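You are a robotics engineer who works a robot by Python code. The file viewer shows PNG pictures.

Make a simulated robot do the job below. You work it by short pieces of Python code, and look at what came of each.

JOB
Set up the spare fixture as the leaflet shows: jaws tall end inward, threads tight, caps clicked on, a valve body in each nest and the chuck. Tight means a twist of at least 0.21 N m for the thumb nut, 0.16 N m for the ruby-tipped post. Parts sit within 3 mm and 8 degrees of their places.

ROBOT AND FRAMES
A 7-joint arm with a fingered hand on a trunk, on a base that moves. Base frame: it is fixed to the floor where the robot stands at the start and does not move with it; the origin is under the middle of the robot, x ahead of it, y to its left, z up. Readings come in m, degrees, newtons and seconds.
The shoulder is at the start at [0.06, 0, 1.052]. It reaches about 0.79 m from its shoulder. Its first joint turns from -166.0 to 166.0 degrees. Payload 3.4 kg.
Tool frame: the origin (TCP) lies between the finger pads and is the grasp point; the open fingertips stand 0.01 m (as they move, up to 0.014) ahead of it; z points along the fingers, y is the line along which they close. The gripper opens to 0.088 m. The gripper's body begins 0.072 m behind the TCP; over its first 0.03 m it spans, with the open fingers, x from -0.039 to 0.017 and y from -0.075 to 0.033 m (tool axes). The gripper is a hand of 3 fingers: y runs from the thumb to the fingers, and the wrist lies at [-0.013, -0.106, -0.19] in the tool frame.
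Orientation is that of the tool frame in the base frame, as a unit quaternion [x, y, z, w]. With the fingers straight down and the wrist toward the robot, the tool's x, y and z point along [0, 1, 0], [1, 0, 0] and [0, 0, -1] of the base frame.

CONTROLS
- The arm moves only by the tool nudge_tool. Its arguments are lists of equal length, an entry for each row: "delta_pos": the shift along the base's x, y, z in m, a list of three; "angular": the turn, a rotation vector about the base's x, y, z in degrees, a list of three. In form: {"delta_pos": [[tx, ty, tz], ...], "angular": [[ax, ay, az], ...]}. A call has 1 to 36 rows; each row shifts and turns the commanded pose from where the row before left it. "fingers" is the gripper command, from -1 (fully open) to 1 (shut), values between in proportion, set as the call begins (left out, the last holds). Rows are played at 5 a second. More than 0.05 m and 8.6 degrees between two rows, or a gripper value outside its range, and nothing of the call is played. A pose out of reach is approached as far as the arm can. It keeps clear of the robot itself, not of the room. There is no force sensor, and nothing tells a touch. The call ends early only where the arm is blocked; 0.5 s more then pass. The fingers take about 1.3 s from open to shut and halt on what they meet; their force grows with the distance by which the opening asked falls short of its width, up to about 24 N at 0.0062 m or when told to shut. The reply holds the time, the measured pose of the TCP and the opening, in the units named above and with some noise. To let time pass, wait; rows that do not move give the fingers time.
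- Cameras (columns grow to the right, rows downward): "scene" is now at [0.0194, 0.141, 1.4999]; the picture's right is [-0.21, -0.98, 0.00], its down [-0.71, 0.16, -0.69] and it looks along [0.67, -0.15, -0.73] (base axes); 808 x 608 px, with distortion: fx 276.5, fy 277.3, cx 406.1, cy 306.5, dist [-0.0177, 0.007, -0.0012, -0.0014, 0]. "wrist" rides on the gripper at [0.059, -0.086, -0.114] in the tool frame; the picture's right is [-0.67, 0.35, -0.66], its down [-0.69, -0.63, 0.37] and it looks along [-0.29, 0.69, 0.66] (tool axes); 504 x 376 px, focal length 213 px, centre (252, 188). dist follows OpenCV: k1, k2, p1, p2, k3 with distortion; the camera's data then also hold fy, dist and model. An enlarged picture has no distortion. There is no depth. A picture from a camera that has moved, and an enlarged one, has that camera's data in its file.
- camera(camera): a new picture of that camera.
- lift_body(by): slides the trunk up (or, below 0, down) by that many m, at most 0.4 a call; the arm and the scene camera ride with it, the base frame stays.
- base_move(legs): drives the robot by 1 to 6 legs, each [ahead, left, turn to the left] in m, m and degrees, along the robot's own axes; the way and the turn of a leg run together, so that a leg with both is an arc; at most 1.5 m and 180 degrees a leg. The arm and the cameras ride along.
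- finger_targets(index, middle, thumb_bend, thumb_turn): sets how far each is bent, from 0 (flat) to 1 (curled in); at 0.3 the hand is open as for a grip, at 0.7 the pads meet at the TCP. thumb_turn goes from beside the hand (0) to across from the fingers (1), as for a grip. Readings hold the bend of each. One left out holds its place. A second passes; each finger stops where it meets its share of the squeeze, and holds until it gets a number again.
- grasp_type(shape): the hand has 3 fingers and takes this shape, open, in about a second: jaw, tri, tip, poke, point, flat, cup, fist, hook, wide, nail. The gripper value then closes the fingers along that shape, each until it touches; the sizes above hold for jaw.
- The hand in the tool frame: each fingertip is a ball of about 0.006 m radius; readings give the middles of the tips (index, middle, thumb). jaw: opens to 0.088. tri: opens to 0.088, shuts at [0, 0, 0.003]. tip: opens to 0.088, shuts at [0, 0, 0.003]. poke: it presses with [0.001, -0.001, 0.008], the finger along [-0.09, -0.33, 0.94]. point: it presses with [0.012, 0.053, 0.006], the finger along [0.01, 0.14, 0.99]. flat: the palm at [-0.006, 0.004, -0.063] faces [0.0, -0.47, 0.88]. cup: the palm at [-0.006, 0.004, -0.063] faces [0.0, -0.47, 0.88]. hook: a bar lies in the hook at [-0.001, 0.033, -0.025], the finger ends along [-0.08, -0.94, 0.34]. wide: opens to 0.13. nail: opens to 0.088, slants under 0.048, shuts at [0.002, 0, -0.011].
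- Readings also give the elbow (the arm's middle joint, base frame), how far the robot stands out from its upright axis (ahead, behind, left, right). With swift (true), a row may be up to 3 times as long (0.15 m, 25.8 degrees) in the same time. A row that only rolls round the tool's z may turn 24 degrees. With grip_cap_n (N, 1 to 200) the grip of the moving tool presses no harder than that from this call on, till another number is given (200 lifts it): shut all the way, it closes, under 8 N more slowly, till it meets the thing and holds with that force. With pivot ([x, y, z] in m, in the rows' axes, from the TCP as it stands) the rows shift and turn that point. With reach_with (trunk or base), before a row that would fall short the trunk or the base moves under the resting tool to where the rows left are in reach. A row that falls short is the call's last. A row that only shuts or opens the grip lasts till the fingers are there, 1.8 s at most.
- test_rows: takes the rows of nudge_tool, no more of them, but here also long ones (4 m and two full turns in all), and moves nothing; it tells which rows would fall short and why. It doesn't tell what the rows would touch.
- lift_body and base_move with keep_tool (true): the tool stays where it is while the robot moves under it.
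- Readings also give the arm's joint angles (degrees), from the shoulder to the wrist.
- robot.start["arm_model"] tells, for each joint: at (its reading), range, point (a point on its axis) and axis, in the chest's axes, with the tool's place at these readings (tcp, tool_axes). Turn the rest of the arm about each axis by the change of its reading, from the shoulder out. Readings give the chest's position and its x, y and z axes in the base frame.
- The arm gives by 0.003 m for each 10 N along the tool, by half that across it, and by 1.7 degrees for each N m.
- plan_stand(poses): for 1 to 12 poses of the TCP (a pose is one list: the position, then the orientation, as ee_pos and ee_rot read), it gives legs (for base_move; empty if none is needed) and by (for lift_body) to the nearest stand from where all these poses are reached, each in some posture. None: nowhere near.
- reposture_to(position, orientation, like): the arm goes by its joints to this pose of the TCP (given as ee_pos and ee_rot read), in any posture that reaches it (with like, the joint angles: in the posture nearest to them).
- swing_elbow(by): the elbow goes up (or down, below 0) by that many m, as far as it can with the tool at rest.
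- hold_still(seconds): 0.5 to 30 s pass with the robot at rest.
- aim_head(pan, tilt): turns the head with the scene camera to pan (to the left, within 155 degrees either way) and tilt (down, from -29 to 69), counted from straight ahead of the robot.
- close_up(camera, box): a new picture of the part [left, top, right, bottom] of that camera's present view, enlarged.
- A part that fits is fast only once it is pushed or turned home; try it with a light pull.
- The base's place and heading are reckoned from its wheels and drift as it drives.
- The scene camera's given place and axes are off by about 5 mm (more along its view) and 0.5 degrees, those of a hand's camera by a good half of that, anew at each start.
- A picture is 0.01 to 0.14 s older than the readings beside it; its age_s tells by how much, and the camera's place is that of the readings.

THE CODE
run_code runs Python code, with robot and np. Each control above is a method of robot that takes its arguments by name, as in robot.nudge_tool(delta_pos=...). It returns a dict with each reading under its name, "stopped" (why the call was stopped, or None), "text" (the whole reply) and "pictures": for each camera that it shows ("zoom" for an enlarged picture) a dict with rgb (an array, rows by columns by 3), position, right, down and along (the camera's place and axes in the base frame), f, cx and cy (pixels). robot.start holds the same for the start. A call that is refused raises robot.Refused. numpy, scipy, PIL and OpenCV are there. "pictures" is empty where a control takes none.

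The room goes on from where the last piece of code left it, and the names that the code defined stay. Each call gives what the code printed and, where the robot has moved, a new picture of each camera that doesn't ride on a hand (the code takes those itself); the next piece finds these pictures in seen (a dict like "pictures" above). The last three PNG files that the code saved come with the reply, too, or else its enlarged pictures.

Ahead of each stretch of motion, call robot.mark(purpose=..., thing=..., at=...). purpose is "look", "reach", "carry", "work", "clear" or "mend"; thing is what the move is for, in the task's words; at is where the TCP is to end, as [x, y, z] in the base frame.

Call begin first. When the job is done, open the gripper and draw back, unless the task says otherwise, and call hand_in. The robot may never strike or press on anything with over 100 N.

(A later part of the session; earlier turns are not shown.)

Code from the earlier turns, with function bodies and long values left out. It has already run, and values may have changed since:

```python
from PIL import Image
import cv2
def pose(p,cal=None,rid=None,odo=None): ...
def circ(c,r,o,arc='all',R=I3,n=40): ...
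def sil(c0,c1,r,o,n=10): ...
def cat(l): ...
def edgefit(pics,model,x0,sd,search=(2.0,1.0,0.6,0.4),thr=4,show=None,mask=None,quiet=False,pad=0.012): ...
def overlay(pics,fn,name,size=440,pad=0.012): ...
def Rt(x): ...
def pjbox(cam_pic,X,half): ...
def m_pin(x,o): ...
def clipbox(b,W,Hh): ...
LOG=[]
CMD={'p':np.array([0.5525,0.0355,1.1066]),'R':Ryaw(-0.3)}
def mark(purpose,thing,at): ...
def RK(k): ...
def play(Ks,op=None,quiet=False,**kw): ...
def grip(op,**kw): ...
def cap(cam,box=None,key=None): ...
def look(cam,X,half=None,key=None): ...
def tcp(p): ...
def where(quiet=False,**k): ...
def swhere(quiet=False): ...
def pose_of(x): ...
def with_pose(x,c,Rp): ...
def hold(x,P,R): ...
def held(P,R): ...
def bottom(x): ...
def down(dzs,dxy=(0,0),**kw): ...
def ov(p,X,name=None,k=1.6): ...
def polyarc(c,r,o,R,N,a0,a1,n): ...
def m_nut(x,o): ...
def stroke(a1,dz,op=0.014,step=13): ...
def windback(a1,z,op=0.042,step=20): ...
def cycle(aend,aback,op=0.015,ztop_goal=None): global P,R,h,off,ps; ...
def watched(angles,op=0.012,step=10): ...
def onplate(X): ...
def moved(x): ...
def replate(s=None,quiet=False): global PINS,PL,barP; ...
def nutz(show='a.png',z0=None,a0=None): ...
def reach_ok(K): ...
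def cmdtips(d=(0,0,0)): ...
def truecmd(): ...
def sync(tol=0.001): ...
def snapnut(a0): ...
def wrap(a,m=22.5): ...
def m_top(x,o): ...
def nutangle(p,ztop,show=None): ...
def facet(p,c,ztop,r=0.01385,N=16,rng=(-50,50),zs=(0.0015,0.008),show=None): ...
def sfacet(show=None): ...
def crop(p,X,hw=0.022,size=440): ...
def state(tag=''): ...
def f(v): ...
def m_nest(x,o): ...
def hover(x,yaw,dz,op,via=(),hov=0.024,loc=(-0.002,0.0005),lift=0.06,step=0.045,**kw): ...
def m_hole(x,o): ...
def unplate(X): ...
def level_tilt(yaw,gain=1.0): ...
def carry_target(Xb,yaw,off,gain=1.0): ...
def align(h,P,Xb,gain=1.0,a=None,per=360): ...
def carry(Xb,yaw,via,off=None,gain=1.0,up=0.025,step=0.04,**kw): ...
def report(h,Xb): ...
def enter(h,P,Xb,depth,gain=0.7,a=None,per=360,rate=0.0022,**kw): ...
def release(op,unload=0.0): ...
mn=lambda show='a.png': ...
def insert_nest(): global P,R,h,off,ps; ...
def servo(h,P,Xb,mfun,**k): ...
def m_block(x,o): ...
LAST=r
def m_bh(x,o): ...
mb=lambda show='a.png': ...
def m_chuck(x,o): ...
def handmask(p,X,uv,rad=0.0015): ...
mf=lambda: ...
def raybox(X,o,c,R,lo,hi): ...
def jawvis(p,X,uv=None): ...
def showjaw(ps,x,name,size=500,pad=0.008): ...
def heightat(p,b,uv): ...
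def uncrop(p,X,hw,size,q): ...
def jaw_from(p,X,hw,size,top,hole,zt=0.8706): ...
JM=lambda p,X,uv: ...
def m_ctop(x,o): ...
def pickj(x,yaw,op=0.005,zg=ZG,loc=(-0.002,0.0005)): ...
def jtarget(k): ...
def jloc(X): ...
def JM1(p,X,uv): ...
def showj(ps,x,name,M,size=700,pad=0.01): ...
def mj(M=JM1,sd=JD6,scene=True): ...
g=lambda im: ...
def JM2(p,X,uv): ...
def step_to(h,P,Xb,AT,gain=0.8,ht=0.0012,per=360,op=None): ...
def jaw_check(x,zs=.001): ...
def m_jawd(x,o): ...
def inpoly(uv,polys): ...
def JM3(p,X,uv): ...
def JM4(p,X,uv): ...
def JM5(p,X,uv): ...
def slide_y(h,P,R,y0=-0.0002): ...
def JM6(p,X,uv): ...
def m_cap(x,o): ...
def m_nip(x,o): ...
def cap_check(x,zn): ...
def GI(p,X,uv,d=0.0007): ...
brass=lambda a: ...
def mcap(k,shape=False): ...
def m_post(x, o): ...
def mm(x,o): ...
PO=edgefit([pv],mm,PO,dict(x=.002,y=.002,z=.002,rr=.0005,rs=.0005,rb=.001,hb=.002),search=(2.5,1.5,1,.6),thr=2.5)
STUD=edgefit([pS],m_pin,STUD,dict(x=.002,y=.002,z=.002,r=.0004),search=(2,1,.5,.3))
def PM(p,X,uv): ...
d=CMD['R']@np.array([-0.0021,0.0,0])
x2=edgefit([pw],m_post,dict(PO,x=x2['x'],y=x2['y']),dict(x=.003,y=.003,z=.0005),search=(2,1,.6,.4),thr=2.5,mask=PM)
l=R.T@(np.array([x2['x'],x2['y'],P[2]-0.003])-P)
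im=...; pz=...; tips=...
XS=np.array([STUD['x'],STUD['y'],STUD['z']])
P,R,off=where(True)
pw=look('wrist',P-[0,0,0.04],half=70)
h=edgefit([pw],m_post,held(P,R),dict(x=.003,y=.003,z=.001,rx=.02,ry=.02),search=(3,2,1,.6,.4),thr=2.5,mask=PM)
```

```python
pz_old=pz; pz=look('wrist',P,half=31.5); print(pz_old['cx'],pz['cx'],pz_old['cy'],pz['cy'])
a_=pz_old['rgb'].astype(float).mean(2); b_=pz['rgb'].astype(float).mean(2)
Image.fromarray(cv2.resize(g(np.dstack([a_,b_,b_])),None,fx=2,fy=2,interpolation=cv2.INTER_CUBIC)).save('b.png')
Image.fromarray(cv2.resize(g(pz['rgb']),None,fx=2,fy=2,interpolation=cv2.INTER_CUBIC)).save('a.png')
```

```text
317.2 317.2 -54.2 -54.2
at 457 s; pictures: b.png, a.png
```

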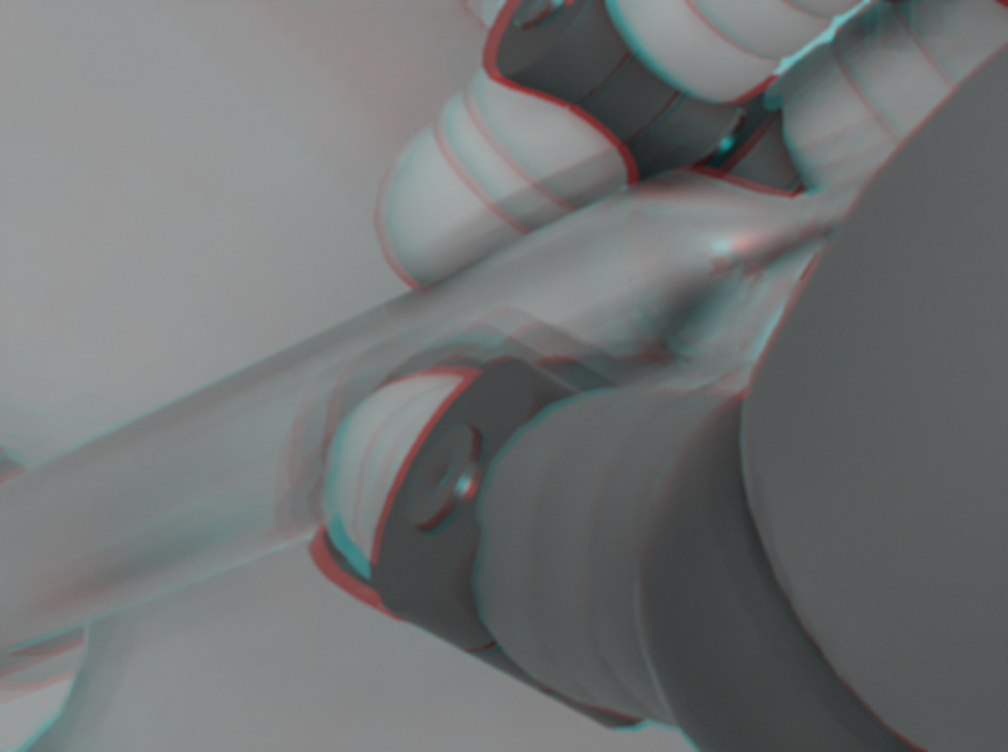

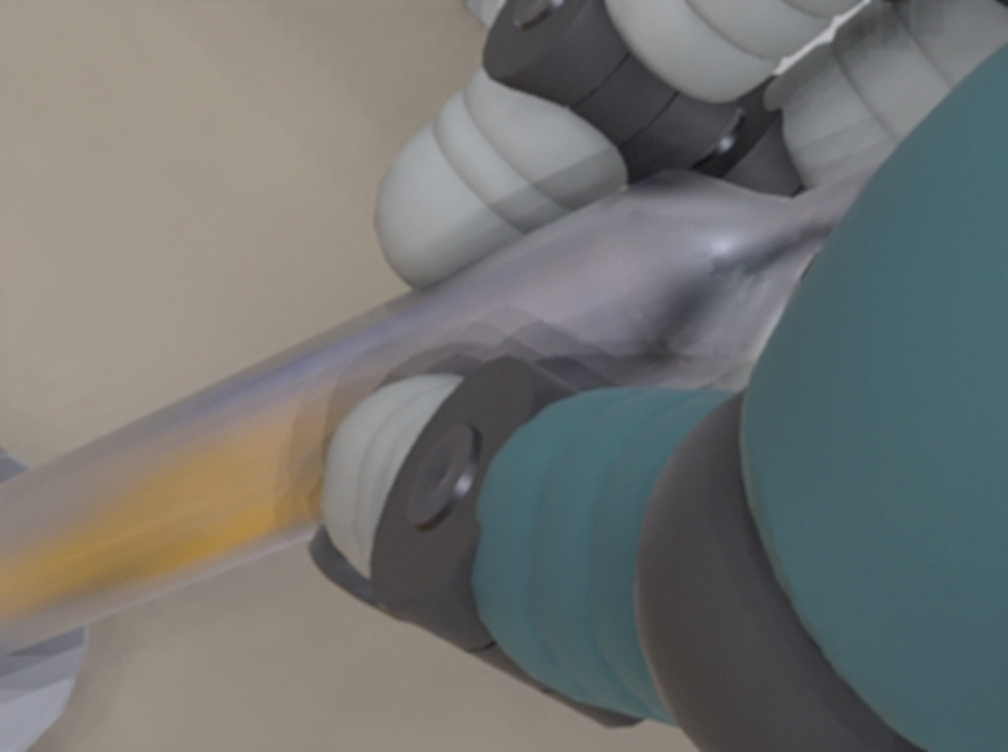

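```python
hh=with_pose(dict(PO),P+R@np.array([0.001,0.0018,-0.038]),Rt(h)); hold(hh,P,R)
p0=CMD['p'].copy()
tg=carry(XS+[0,0,0.005],130,[(p0+[-0.002,0.05,0.014],CMD['yaw']+6),([0.795,0.055,0.985],35),([0.66,0.09,0.992],90)],gain=0,up=0.012,step=0.035)
if tg is not None:
    print(LAST['fingertips'])
    P,R,off=where(); s=swhere(); 
    pw=look('wrist',P-[0,0,0.06],half=55); sc=look('scene',P-[0,0,0.035],half=32)
    h=held(P,R); overlay([pw,sc],lambda o:np.vstack([m_post(h,o)[0],m_pin(STUD,o)[0]]),'a.png',pad=.008,size=760)
```

```text
in hand mm [  1.    1.8 -38. ]
#231 t=461.5 P [0.5658 0.1348 0.9763] yaw 130.2 err mm [-1.2  0.6  4.1] deg [0.2  0.11 0.23] op 0.0067 q [ -18    8  -29  101   26  103 -144] chest z 0.9721 
synced by [ 0.1 -0.5  1.3]
[[0.0065, 0.0092, 0.0032], [-0.0091, 0.0082, 0.0028], [-0.0008, -0.0088, 0.0028]]
w231 holes 8 med 0.02 corr [ 0.42  0.03 -0.94] [-0.   -0.01 -0.09]
tcp [0.5662 0.1345 0.9748] off mm [-0.75  0.77  1.25] deg [0.27 0.16 0.25]
s231 holes 12 med 0.03 corr [ 0.41 -0.1   0.32] [-0.01  0.03  0.01]
at 462 s; pictures: scene, a.png
```

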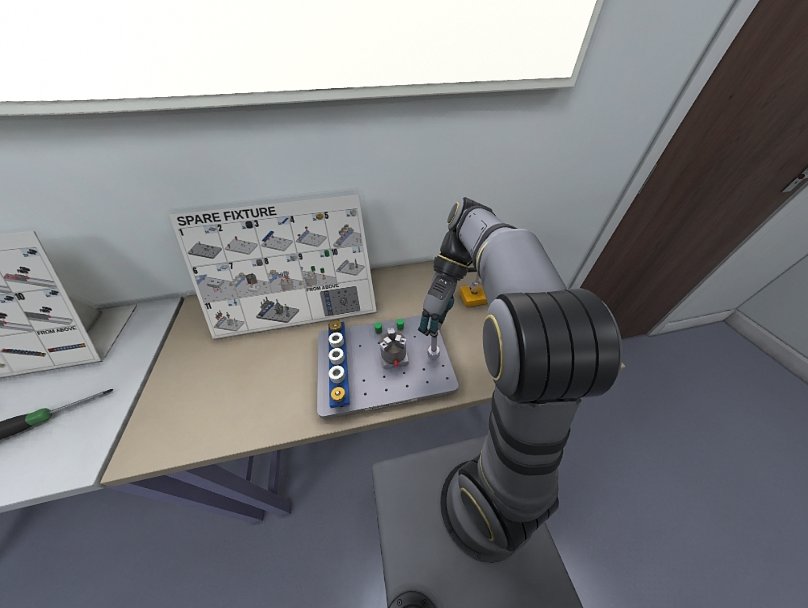

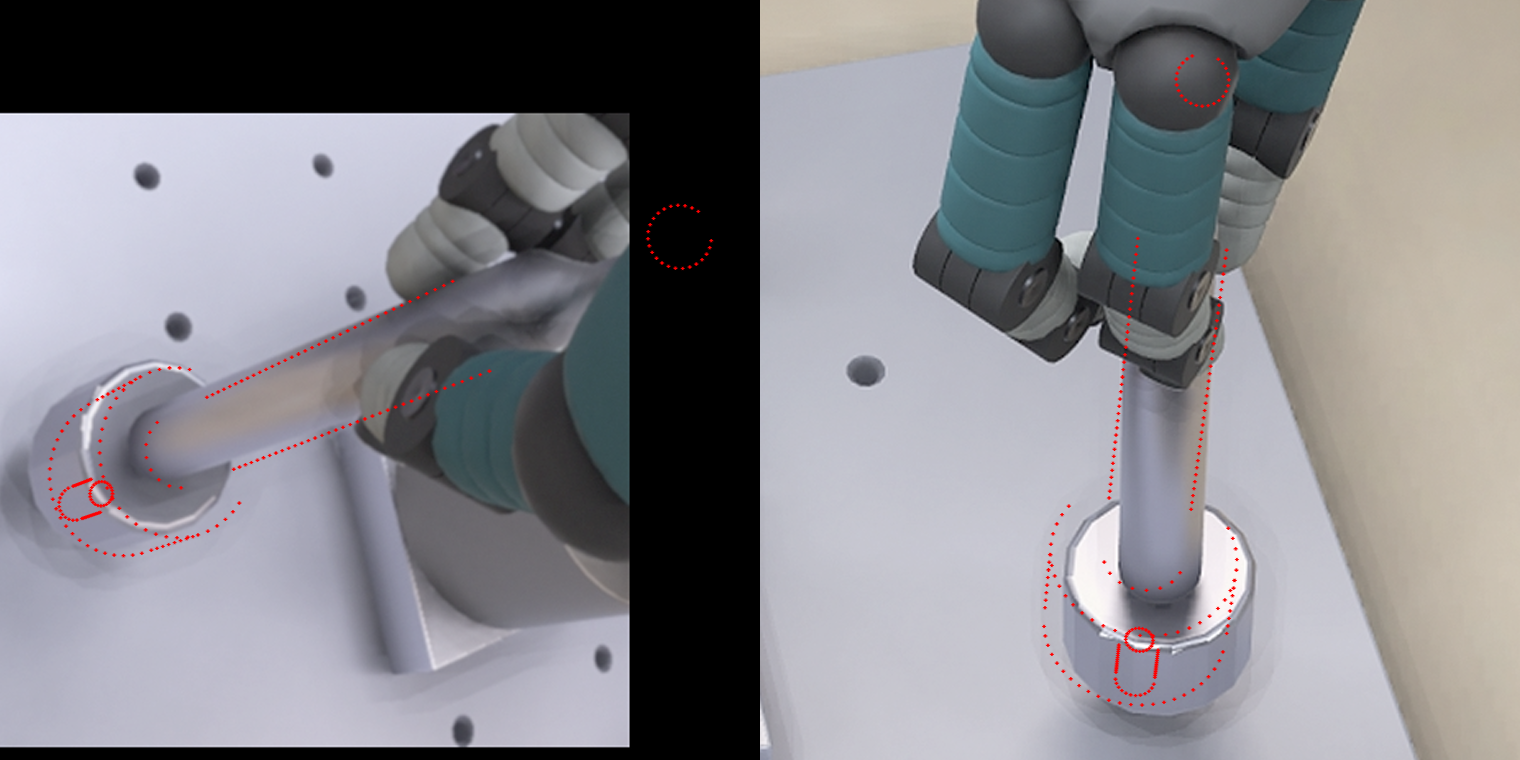

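```python
def m_pb(x,o):
    c,R=pose_of(x); z=R[:,2]; ch=x['ch']; N=16
    return cat([sil(c+z*0.012,c+z*x['hs'],x['rs'],o,30),polyarc(c,x['r']-ch,o,R,N,95,140,14),polyarc(c,x['r']-ch,o,R,N,220,265,14),polyarc(c,x['r']-ch,o,R,N,-85,85,40),
                sil(c-z*(x['h']-ch),c-z*ch,x['r']-0.00012,o,10),polyarc(c-z*(x['h']-ch),x['r'],o,R,N,-80,80,48),circ(c,x['rs'],o,(-70,70),R,16)])
pw=look('wrist',P-[0,0,0.062],half=42); sc=look('scene',P-[0,0,0.058],half=17)
def PBM(p,X,uv): return handmask(p,X,uv)
b0=np.array([0.5668,0.1297,0.9035])
PB=dict(x=b0[0],y=b0[1],z=b0[2],a=0,rx=-0.04,ry=0.01,r=0.0137,h=0.0188,ch=0.0008,rs=0.00585,hs=0.052)
PD=dict(x=.003,y=.003,z=.002,rx=.04,ry=.04)
h=edgefit([pw,sc],m_pb,PB,PD,search=(3,2,1),thr=2,mask=PBM)
ph,q=facet(sc,pose_of(h)[0],h['z'],r=0.0136,zs=(0.003,0.015)); print(ph,q); h['a']=ph
h=edgefit([pw,sc],m_pb,h,dict(PD,r=.0003,h=.0007,ch=.0003,rs=.0002,a=2),search=(1,.6,.4,.3),thr=1.5,mask=PBM); report(h,XS)
overlay([pw,sc],lambda o:m_pb(h,o)[0],'a.png',pad=.005,size=760); hold(h,P,R)
```

```text
{'x': 0.56511, 'y': 0.13276, 'z': 0.90261, 'rx': -0.0538, 'ry': -0.0039} n [200, 204] inl 0.49
14.772965098058801 0.3265994291925156
{'x': 0.5651, 'y': 0.13281, 'z': 0.90273, 'a': 12.57144, 'rx': -0.05162, 'ry': -0.0027, 'r': 0.01395, 'h': 0.01873, 'ch': 0.00138, 'rs': 0.00591} n [199, 204] inl 0.80
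ERR mm [ 4.04  1.18 -5.78] tilt deg [-3.  -0.2] a 12.6
in hand mm [ 1.99 -0.94 72.05]
at 462 s; pictures: a.png
```

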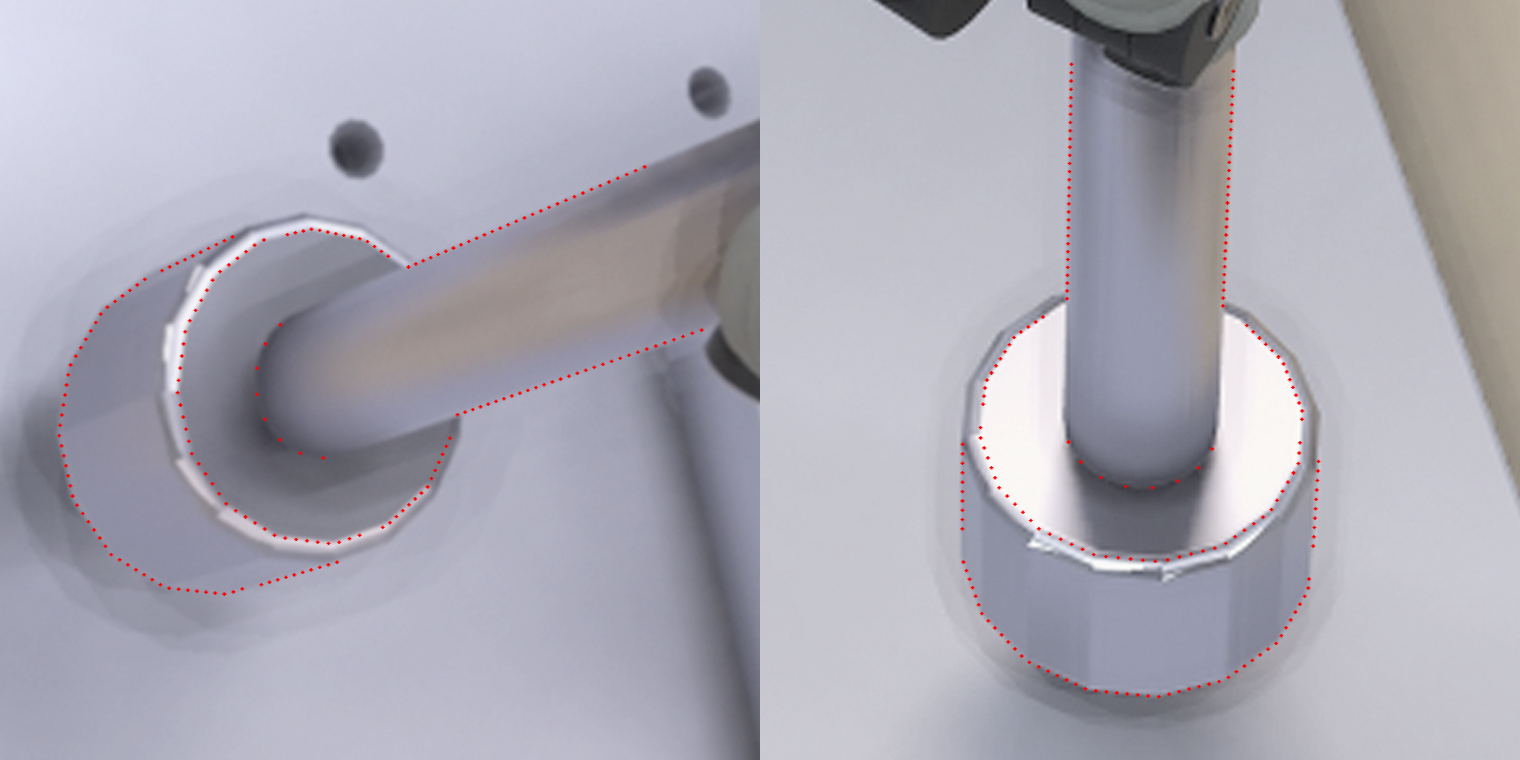

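```python
def mpost(sd=None,scene=True,x0=None,show='a.png'):
    P,R,off=where(); x0=x0 or held(P,R); c=pose_of(x0)[0]; ps=[look('wrist',c+[0,0,0.012],half=42)]
    if scene: swhere(True); ps.append(look('scene',c+[0,0,0.014],half=17))
    h=edgefit(ps,m_pb,x0,PD if sd is None else sd,search=(3,2,1),thr=2,mask=PBM,quiet=True)
    h=edgefit(ps,m_pb,h,dict(PD if sd is None else sd,a=4),search=(.8,.5,.3),thr=1.5,mask=PBM); hold(h,P,R)
    overlay(ps,lambda o:m_pb(h,o)[0],show,pad=.005,size=560); return h,P,R,off,ps
p,y,t=align(h,P,XS+[0,0,0.0025],0.9,None,360); e=XS-bottom(h); p[:2]-=0.15*e[:2]
k1=np.r_[p,y,t]; k0=np.r_[CMD['p'],CMD['yaw'],CMD['tilt']]
play(np.array([k0+(k1-k0)*s for s in(0.3,0.75,1)]))
h,P,R,off,ps=mpost(); report(h,XS); print(LAST['fingertips'])
```

```text
align d mm [ 4.26 -3.04 -3.26] tilt [2.66 0.14] dyaw 0.00
#232 t=462.8 P [0.5709 0.1302 0.9708] yaw 130.5 err mm [ 0.3 -0.3  0.5] deg [0.2  0.16 0.48] op 0.0061 q [ -16   10  -30  100   28  104 -147] chest z 0.9721 
w232 holes 7 med 0.03 corr [0.38 0.2  0.07] [ 0.04 -0.01 -0.04]
tcp [0.5708 0.1305 0.9699] off mm [ 0.2  -0.02 -0.36] deg [0.13 0.14 0.47]
{'x': 0.56997, 'y': 0.13284, 'z': 0.89728, 'a': 9.95688, 'rx': 0.01114, 'ry': -0.00027} n [201, 204] inl 0.73
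in hand mm [ 1.12 -0.59 72.68]
ERR mm [-0.79 -0.02 -0.3 ] tilt deg [ 0.6 -0. ] a 10.0
[[0.0049, 0.0092, 0.004], [-0.0098, 0.0091, 0.003], [0.0, -0.0102, 0.0027]]
at 463 s; pictures: scene, a.png
```

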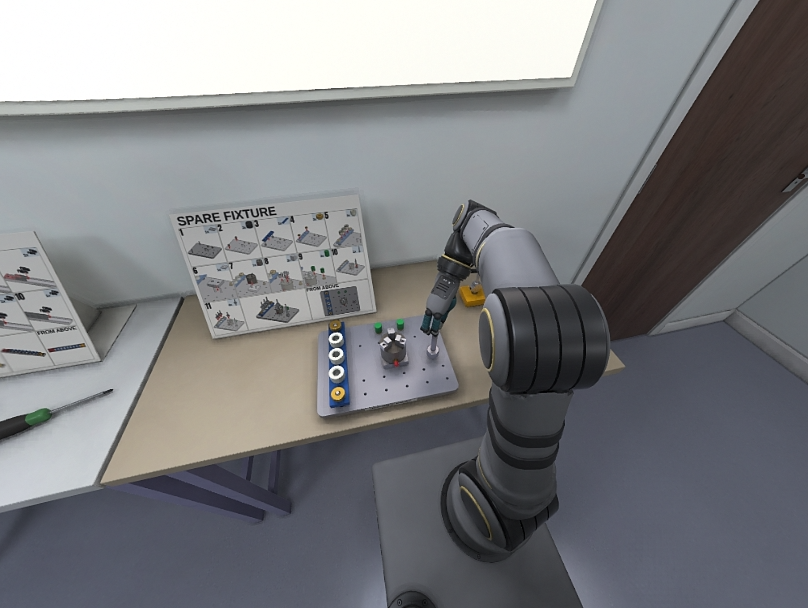

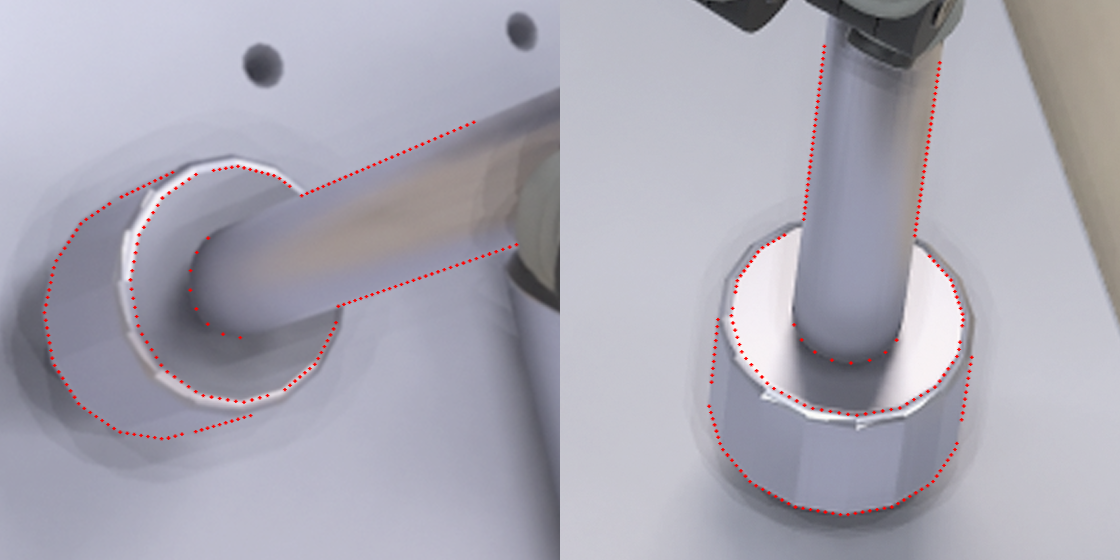

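```python
down([0.0005,0.002,0.004,0.0058],dxy=(-0.0006,0.0))
h,P,R,off,ps=mpost(); report(h,XS); print(LAST['fingertips'])
```

```text
#233 t=464.2 P [0.5701 0.1308 0.9667] yaw 130.5 err mm [0.1 0.3 2.2] deg [0.25 0.06 0.48] op 0.006 q [ -16   10  -30  101   28  103 -147] chest z 0.9722 
w233 holes 7 med 0.03 corr [ 0.64  0.04 -0.59] [-0.02 -0.02 -0.05]
tcp [0.5705 0.1299 0.9674] off mm [ 0.47 -0.55  2.92] deg [0.16 0.02 0.42]
{'x': 0.56944, 'y': 0.131, 'z': 0.89673, 'a': 10.17489, 'rx': -0.01939, 'ry': 0.00916} n [201, 204] inl 0.79
in hand mm [ 2.21 -1.31 70.63]
ERR mm [-0.08  2.39  0.25] tilt deg [-1.1  0.5] a 10.2
[[0.0046, 0.0088, 0.0033], [-0.01, 0.008, 0.0032], [-0.0008, -0.009, 0.0017]]
at 464 s; pictures: scene, a.png
```

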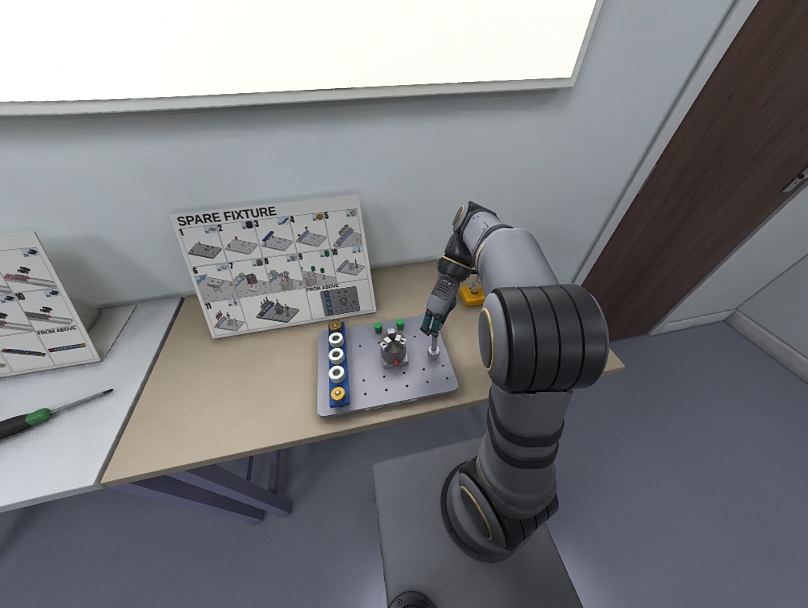

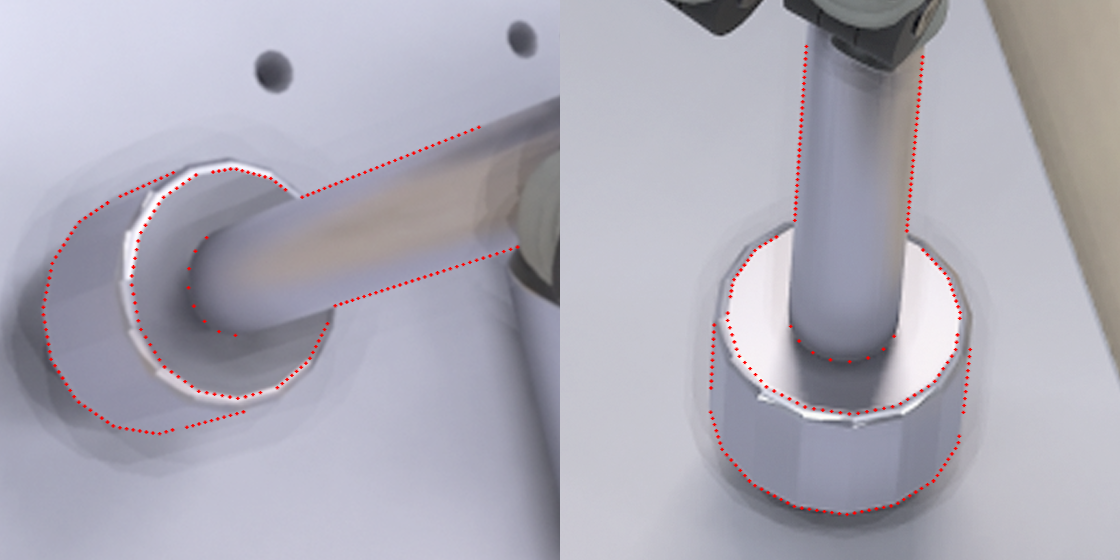

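```python
p0=CMD['p'].copy()
play(np.array([np.r_[p0+d,CMD['yaw'],CMD['tilt']] for d in([0,0.0002,0.003],[0,0.0009,0.005],[-0.0001,0.0014,0.0052])]))
h,P,R,off,ps=mpost(); report(h,XS); print(LAST['fingertips'])
```

```text
#234 t=465.5 P [0.5698 0.1308 0.9705] yaw 130.5 err mm [-0.1 -1.1  0.8] deg [0.2  0.16 0.48] op 0.0054 q [ -16   10  -30  101   28  103 -147] chest z 0.9721 
w234 holes 7 med 0.02 corr [ 1.2   0.31 -0.12] [ 0.02 -0.05 -0.04]
tcp [0.5702 0.132  0.9694] off mm [ 0.23  0.1  -0.3 ] deg [0.06 0.09 0.46]
{'x': 0.56843, 'y': 0.13248, 'z': 0.89765, 'a': 15.50451, 'rx': -0.03193, 'ry': 0.01451} n [199, 204] inl 0.72
in hand mm [ 2.96 -1.3  71.67]
ERR mm [ 1.03  1.15 -0.69] tilt deg [-1.8  0.8] a 15.5
[[0.0062, 0.0079, 0.0033], [-0.0094, 0.01, 0.0032], [-0.0014, -0.0077, 0.0025]]
at 465 s; pictures: scene, a.png
```

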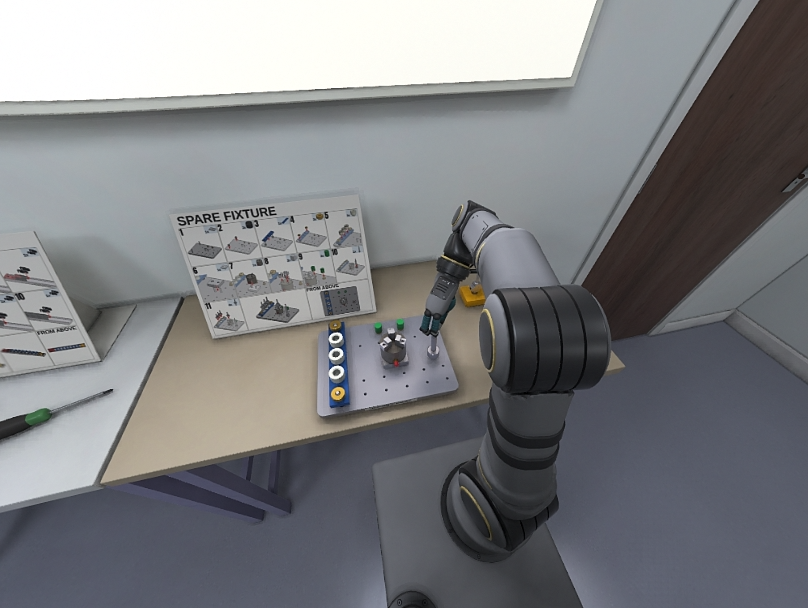

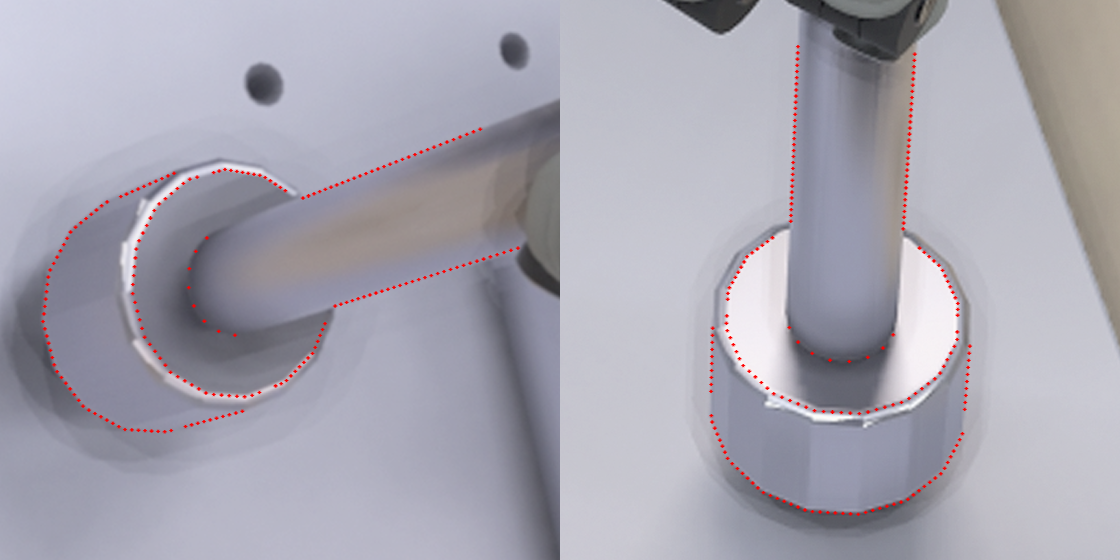

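```python
CMD0=np.r_[CMD['p'],CMD['yaw'],CMD['tilt']]
k1=CMD0+np.array([0,0,0,0,0.65,-0.55])
play(np.array([k1,k1,k1-[0,0,0.0012,0,0,0],k1-[0,0,0.0026,0,0,0]]))
h,P,R,off,ps=mpost(); report(h,XS); print(LAST['fingertips'])
```

```text
#235 t=466.9 P [0.5714 0.1331 0.9672] yaw 130.5 err mm [1.4 1.2 0.1] deg [0.34 0.24 0.49] op 0.0048 q [ -16   10  -30  101   29  103 -148] chest z 0.9722 
w235 holes 7 med 0.03 corr [ 0.57  0.31 -1.52] [-0.01 -0.01 -0.02]
tcp [0.5711 0.1318 0.9677] off mm [ 1.19 -0.1   0.62] deg [0.22 0.36 0.46]
{'x': 0.57151, 'y': 0.13472, 'z': 0.89672, 'a': 15.26442, 'rx': 0.00601, 'ry': -0.0034} n [198, 204] inl 0.77
in hand mm [ 0.67 -1.35 71.02]
ERR mm [-2.38 -1.8   0.26] tilt deg [ 0.3 -0.2] a 15.3
[[0.0056, 0.0079, 0.0035], [-0.0094, 0.01, 0.0032], [0.0008, -0.0102, 0.0027]]
at 467 s; pictures: scene, a.png
```

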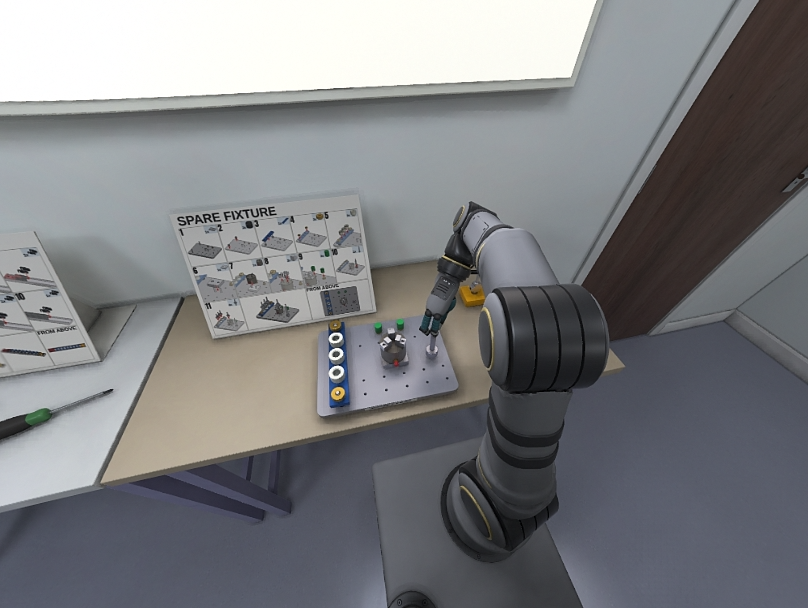

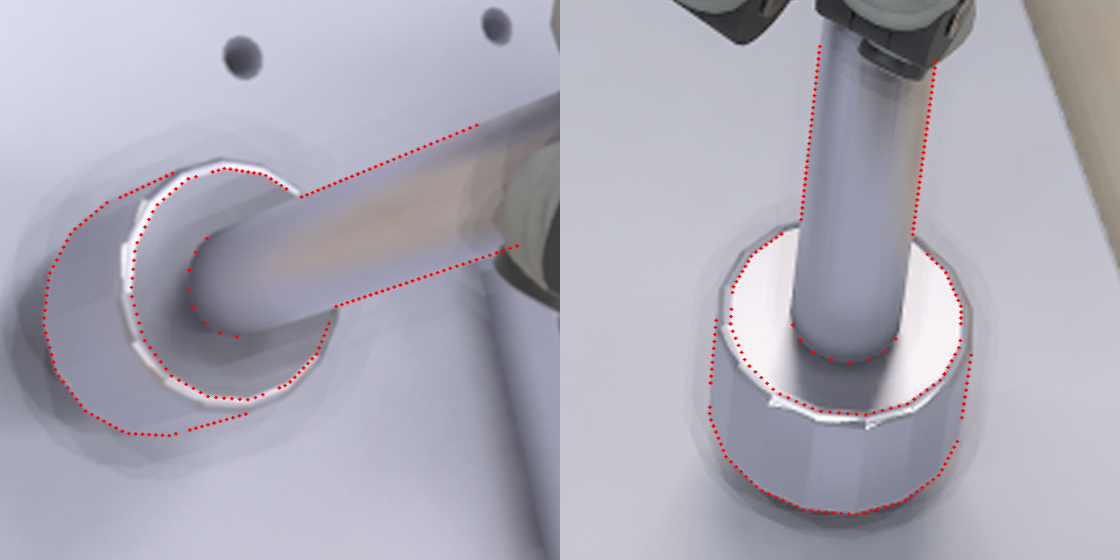

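```python
p0=CMD['p'].copy()
D=[[-0.0002,-0.0002,0.0008],[-0.0006,-0.0006,0.0012],[-0.001,-0.001,0.0011],[-0.001,-0.001,0.0007],[-0.001,-0.001,0.0002],[-0.001,-0.001,-0.0006]]
play(np.array([np.r_[p0+d,CMD['yaw'],CMD['tilt']] for d in D]))
h,P,R,off,ps=mpost(); report(h,XS); print(LAST['fingertips'])
```

```text
#236 t=468.8 P [0.5701 0.1311 0.9672] yaw 130.5 err mm [1.2 0.2 0.7] deg [0.34 0.24 0.49] op 0.0073 q [ -16   10  -30  101   28  103 -148] chest z 0.9721 
w236 holes 7 med 0.03 corr [2.14 0.55 0.64] [ 0.04 -0.04  0.02]
tcp [0.5696 0.1312 0.9669] off mm [0.64 0.28 0.43] deg [0.25 0.35 0.44]
{'x': 0.57064, 'y': 0.13455, 'z': 0.89676, 'a': 15.86585, 'rx': 0.00654, 'ry': -0.01402} n [196, 204] inl 0.80
in hand mm [-0.14 -1.43 70.23]
ERR mm [-1.71 -1.64  0.22] tilt deg [ 0.4 -0.8] a 15.9
[[0.0051, 0.0078, 0.003], [-0.0108, 0.0085, 0.0029], [-0.0006, -0.0089, 0.0019]]
at 469 s; pictures: scene, a.png
```

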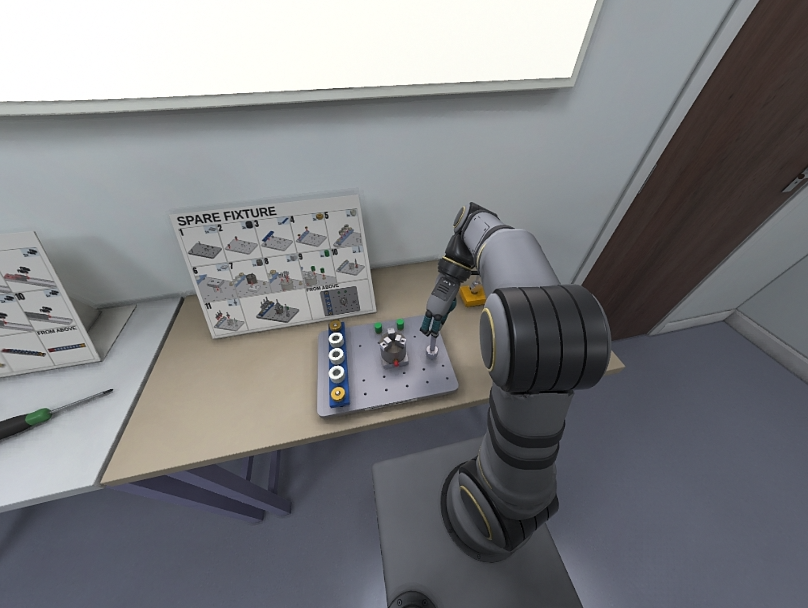

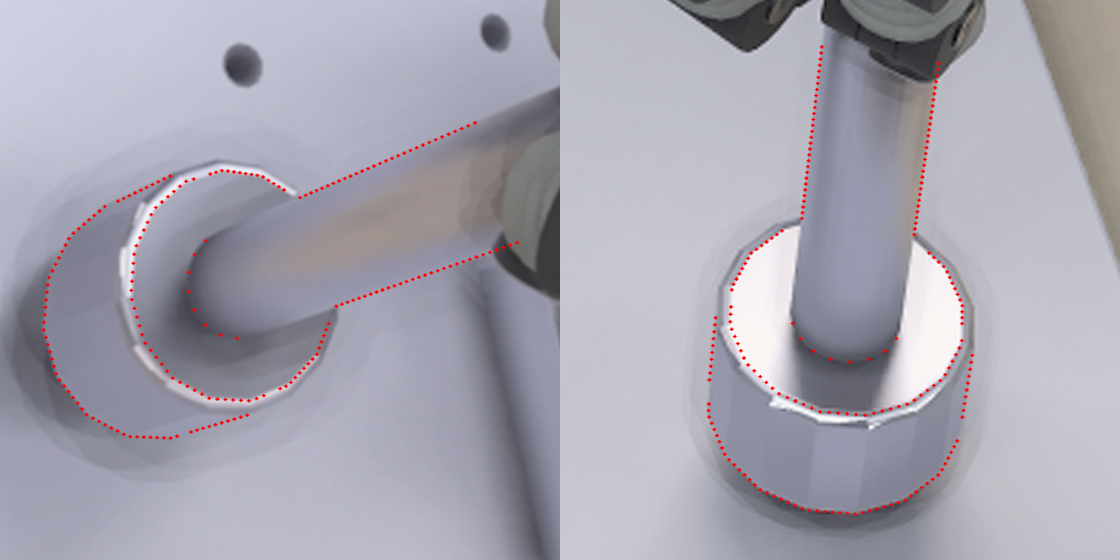

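```python
p0=CMD['p'].copy()
D=[[-0.0004,-0.0005,0.0003],[-0.0007,-0.001,0.0007],[-0.0007,-0.001,0.0011],[-0.0007,-0.001,0.0015],[-0.0007,-0.001,0.0019]]
play(np.array([np.r_[p0+d,CMD['yaw'],CMD['tilt']] for d in D]))
h,P,R,off,ps=mpost(); report(h,XS); print(LAST['fingertips'])
```

```text
#237 t=470.4 P [0.5687 0.1302 0.9684] yaw 130.5 err mm [0.4 0.3 0. ] deg [0.28 0.34 0.49] op 0.0065 q [ -16    9  -30  101   28  103 -148] chest z 0.9721 
w237 holes 8 med 0.03 corr [ 0.83 -0.84 -0.09] [-0.05  0.02 -0.  ]
tcp [0.5685 0.1303 0.9676] off mm [ 0.3   0.36 -0.79] deg [0.2  0.42 0.46]
{'x': 0.57048, 'y': 0.13438, 'z': 0.8968, 'a': 16.6232, 'rx': 0.01907, 'ry': -0.01967} n [197, 204] inl 0.78
in hand mm [-1.38 -1.48 70.9 ]
ERR mm [-1.66 -1.71  0.17] tilt deg [ 1.1 -1.1] a 16.6
[[0.0051, 0.0078, 0.003], [-0.0108, 0.0085, 0.0029], [-0.0007, -0.0096, 0.0015]]
at 470 s; pictures: scene, a.png
```

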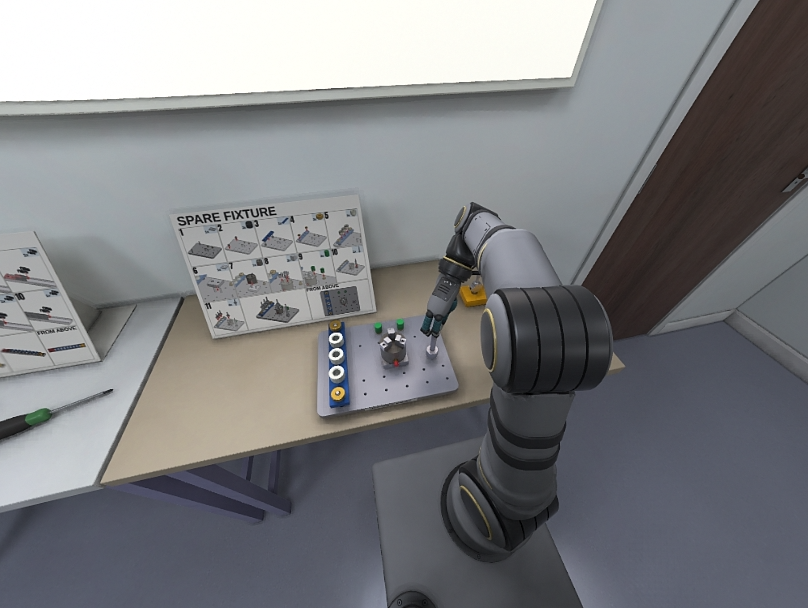

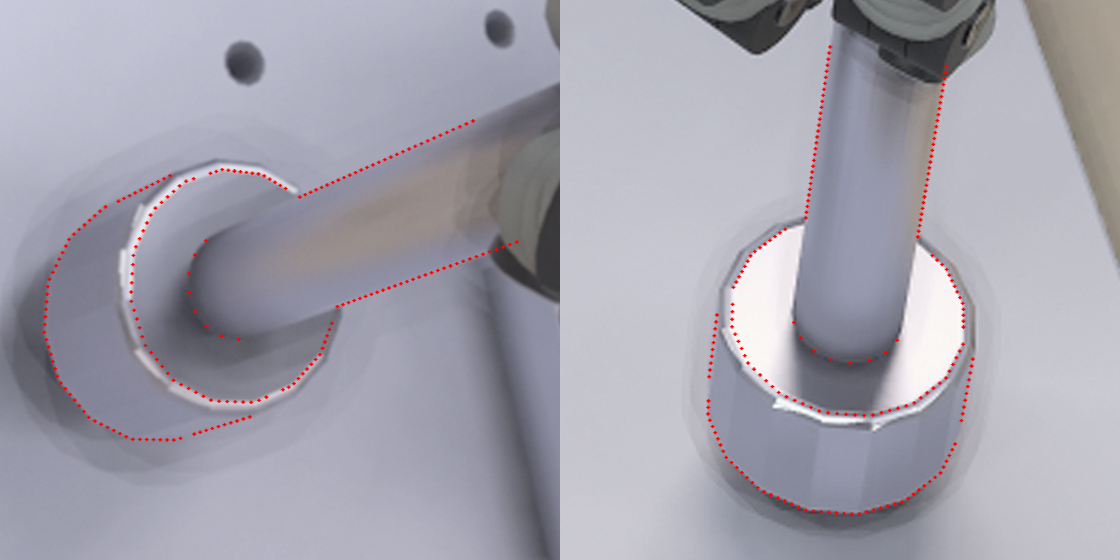

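```python
down([-0.0003,-0.0006,-0.0009,-0.0012])
h,P,R,off,ps=mpost(); report(h,XS); print(LAST['fingertips'])
```

```text
#238 t=471.5 P [0.5678 0.1307 0.9697] yaw 130.5 err mm [-0.4  0.8  0.1] deg [0.28 0.34 0.49] op 0.0065 q [ -16    9  -30  101   28  103 -148] chest z 0.9721 
w238 holes 7 med 0.03 corr [ 0.95 -0.66 -0.74] [-0.02 -0.1   0.04]
tcp [0.5688 0.1299 0.9693] off mm [ 0.53  0.04 -0.27] deg [0.18 0.44 0.47]
{'x': 0.57002, 'y': 0.13259, 'z': 0.89819, 'a': 20.15984, 'rx': -0.0032, 'ry': -0.01573} n [202, 204] inl 0.78
in hand mm [ 0.07 -2.14 71.15]
ERR mm [-1.12  0.49 -1.21] tilt deg [-0.2 -0.9] a 20.2
[[0.0064, 0.008, 0.0035], [-0.0093, 0.0091, 0.0034], [-0.0012, -0.0094, 0.0012]]
at 472 s; pictures: scene, a.png
```

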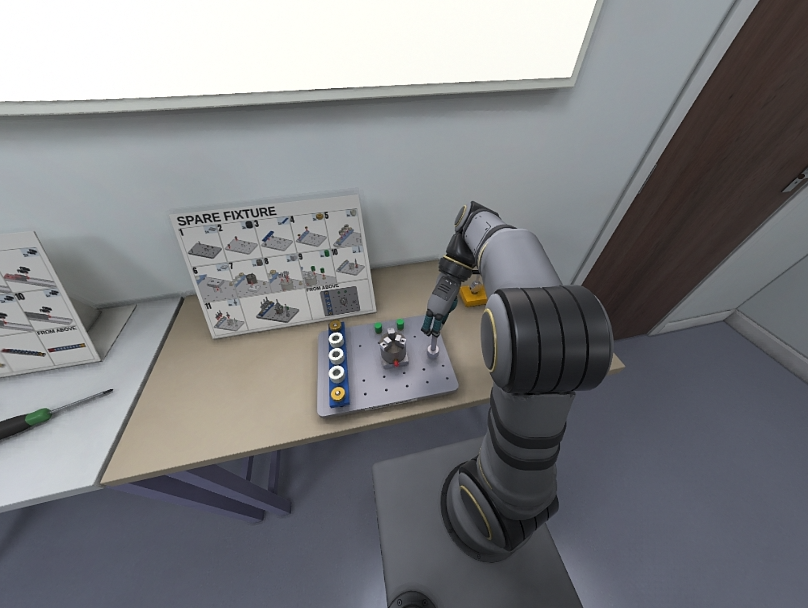

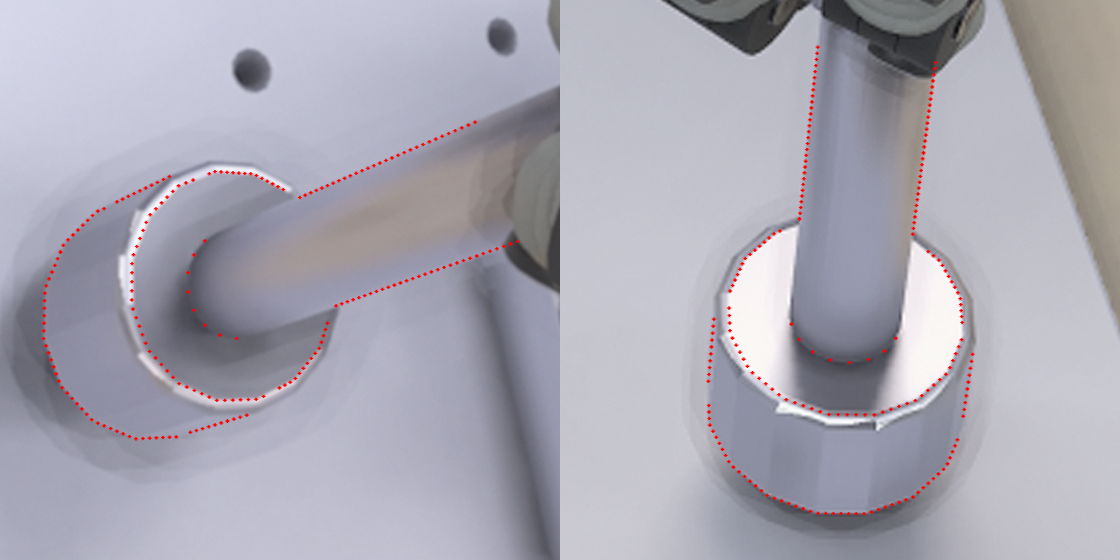

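```python
import time
c=pose_of(h)[0]; full=cap('wrist'); box=clipbox(pjbox(full,c+[0,0,0.012],42),504,376); L=[]
for i in range(6):
    r=robot.close_up(camera='wrist',box=[float(v) for v in box]) if 0 else None
    p=cap('wrist',box); L.append(p); time.sleep(0.07)
for p in L:
    a=edgefit([p],m_pb,h,dict(x=.003,y=.003,rx=.04,ry=.04),search=(2,1,.5),thr=1.5,mask=PBM,quiet=True); Pp,Rp=tcp(p); print(p.get('age_s'),np.round(Rp.T@(bottom(a)-Pp)*1e3,2))
```

```text
0.023 [ 0.66 -3.31 89.83]
0.023 [ 0.66 -3.3  89.83]
0.023 [ 0.65 -3.31 89.83]
0.023 [ 0.65 -3.31 89.83]
0.023 [ 0.66 -3.31 89.83]
0.023 [ 0.65 -3.31 89.83]
at 472 s; pictures: 1912_zoom.png, 1913_zoom.png, 1914_zoom.png
```

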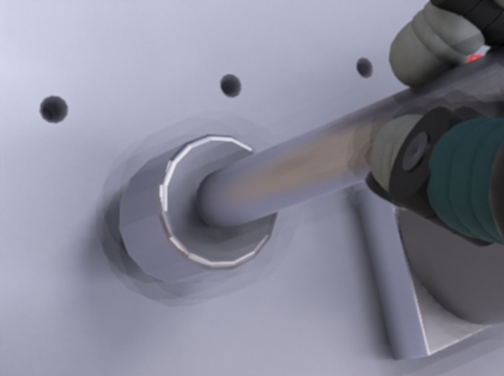

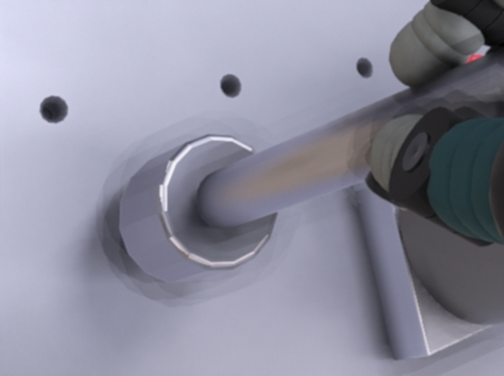

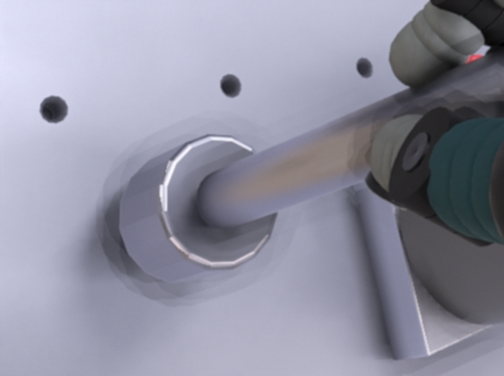

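```python
down([0.0002,0.0007,0.0013,0.002,0.0028],dxy=(-0.0007,0.00045))
h,P,R,off,ps=mpost(); report(h,XS); print(LAST['fingertips'])
```

```text
#239 t=473.1 P [0.5676 0.1301 0.9676] yaw 130.5 err mm [ 0.1 -0.2  0.8] deg [0.34 0.24 0.49] op 0.0075 q [ -16    9  -30  102   28  103 -148] chest z 0.9721 
w239 holes 7 med 0.03 corr [ 0.58 -0.42  0.82] [ 0.02 -0.02  0.06]
tcp [0.5683 0.1303 0.9675] off mm [ 0.76 -0.08  0.74] deg [0.16 0.38 0.44]
{'x': 0.57021, 'y': 0.13437, 'z': 0.89683, 'a': 17.10126, 'rx': 0.02041, 'ry': -0.02217} n [197, 204] inl 0.76
in hand mm [-1.35 -1.4  70.8 ]
ERR mm [-1.44 -1.72  0.14] tilt deg [ 1.2 -1.3] a 17.1
[[0.0053, 0.0078, 0.0028], [-0.0102, 0.0091, 0.0028], [-0.0002, -0.0102, 0.0016]]
at 473 s; pictures: scene, a.png
```

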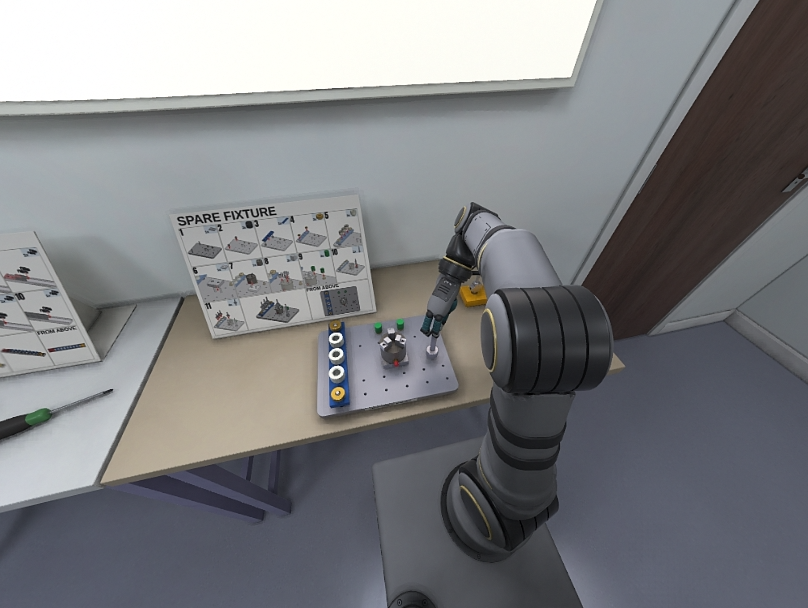

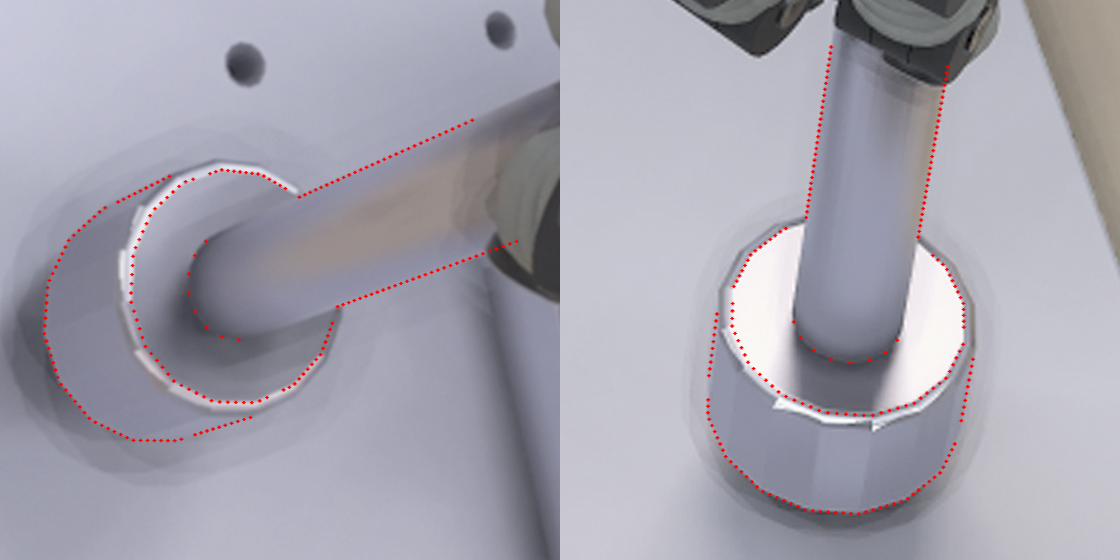

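```python
p0=CMD['p'].copy(); dx,dy=-0.0011,-0.0013
D=[[dx*.5,dy*.5,0.0016],[dx,dy,0.0026],[dx,dy,0.0026],[dx,dy,0.0018],[dx,dy,0.001],[dx,dy,0.0002],[dx,dy,-0.0006]]
play(np.array([np.r_[p0+d,CMD['yaw'],CMD['tilt']] for d in D]))
h,P,R,off,ps=mpost(); report(h,XS); print(LAST['fingertips'])
```

```text
#240 t=475.2 P [0.5672 0.1301 0.9674] yaw 130.5 err mm [0.8 1.1 1.2] deg [0.34 0.24 0.49] op 0.0052 q [ -16    9  -30  102   28  103 -148] chest z 0.9721 
w240 holes 8 med 0.03 corr [-0.02  0.49 -0.67] [ 0.03  0.05 -0.09]
tcp [0.5676 0.1296 0.9674] off mm [1.21 0.52 1.21] deg [0.19 0.46 0.48]
{'x': 0.56527, 'y': 0.1346, 'z': 0.89701, 'a': 18.98802, 'rx': 0.03349, 'ry': 0.03884} n [199, 204] inl 0.78
in hand mm [ 1.25  2.02 70.56]
ERR mm [ 4.64 -2.2  -0.06] tilt deg [1.9 2.2] a 19.0
[[0.0053, 0.0078, 0.0028], [-0.0087, 0.0091, 0.0031], [-0.0002, -0.0096, 0.0024]]
at 475 s; pictures: scene, a.png
```

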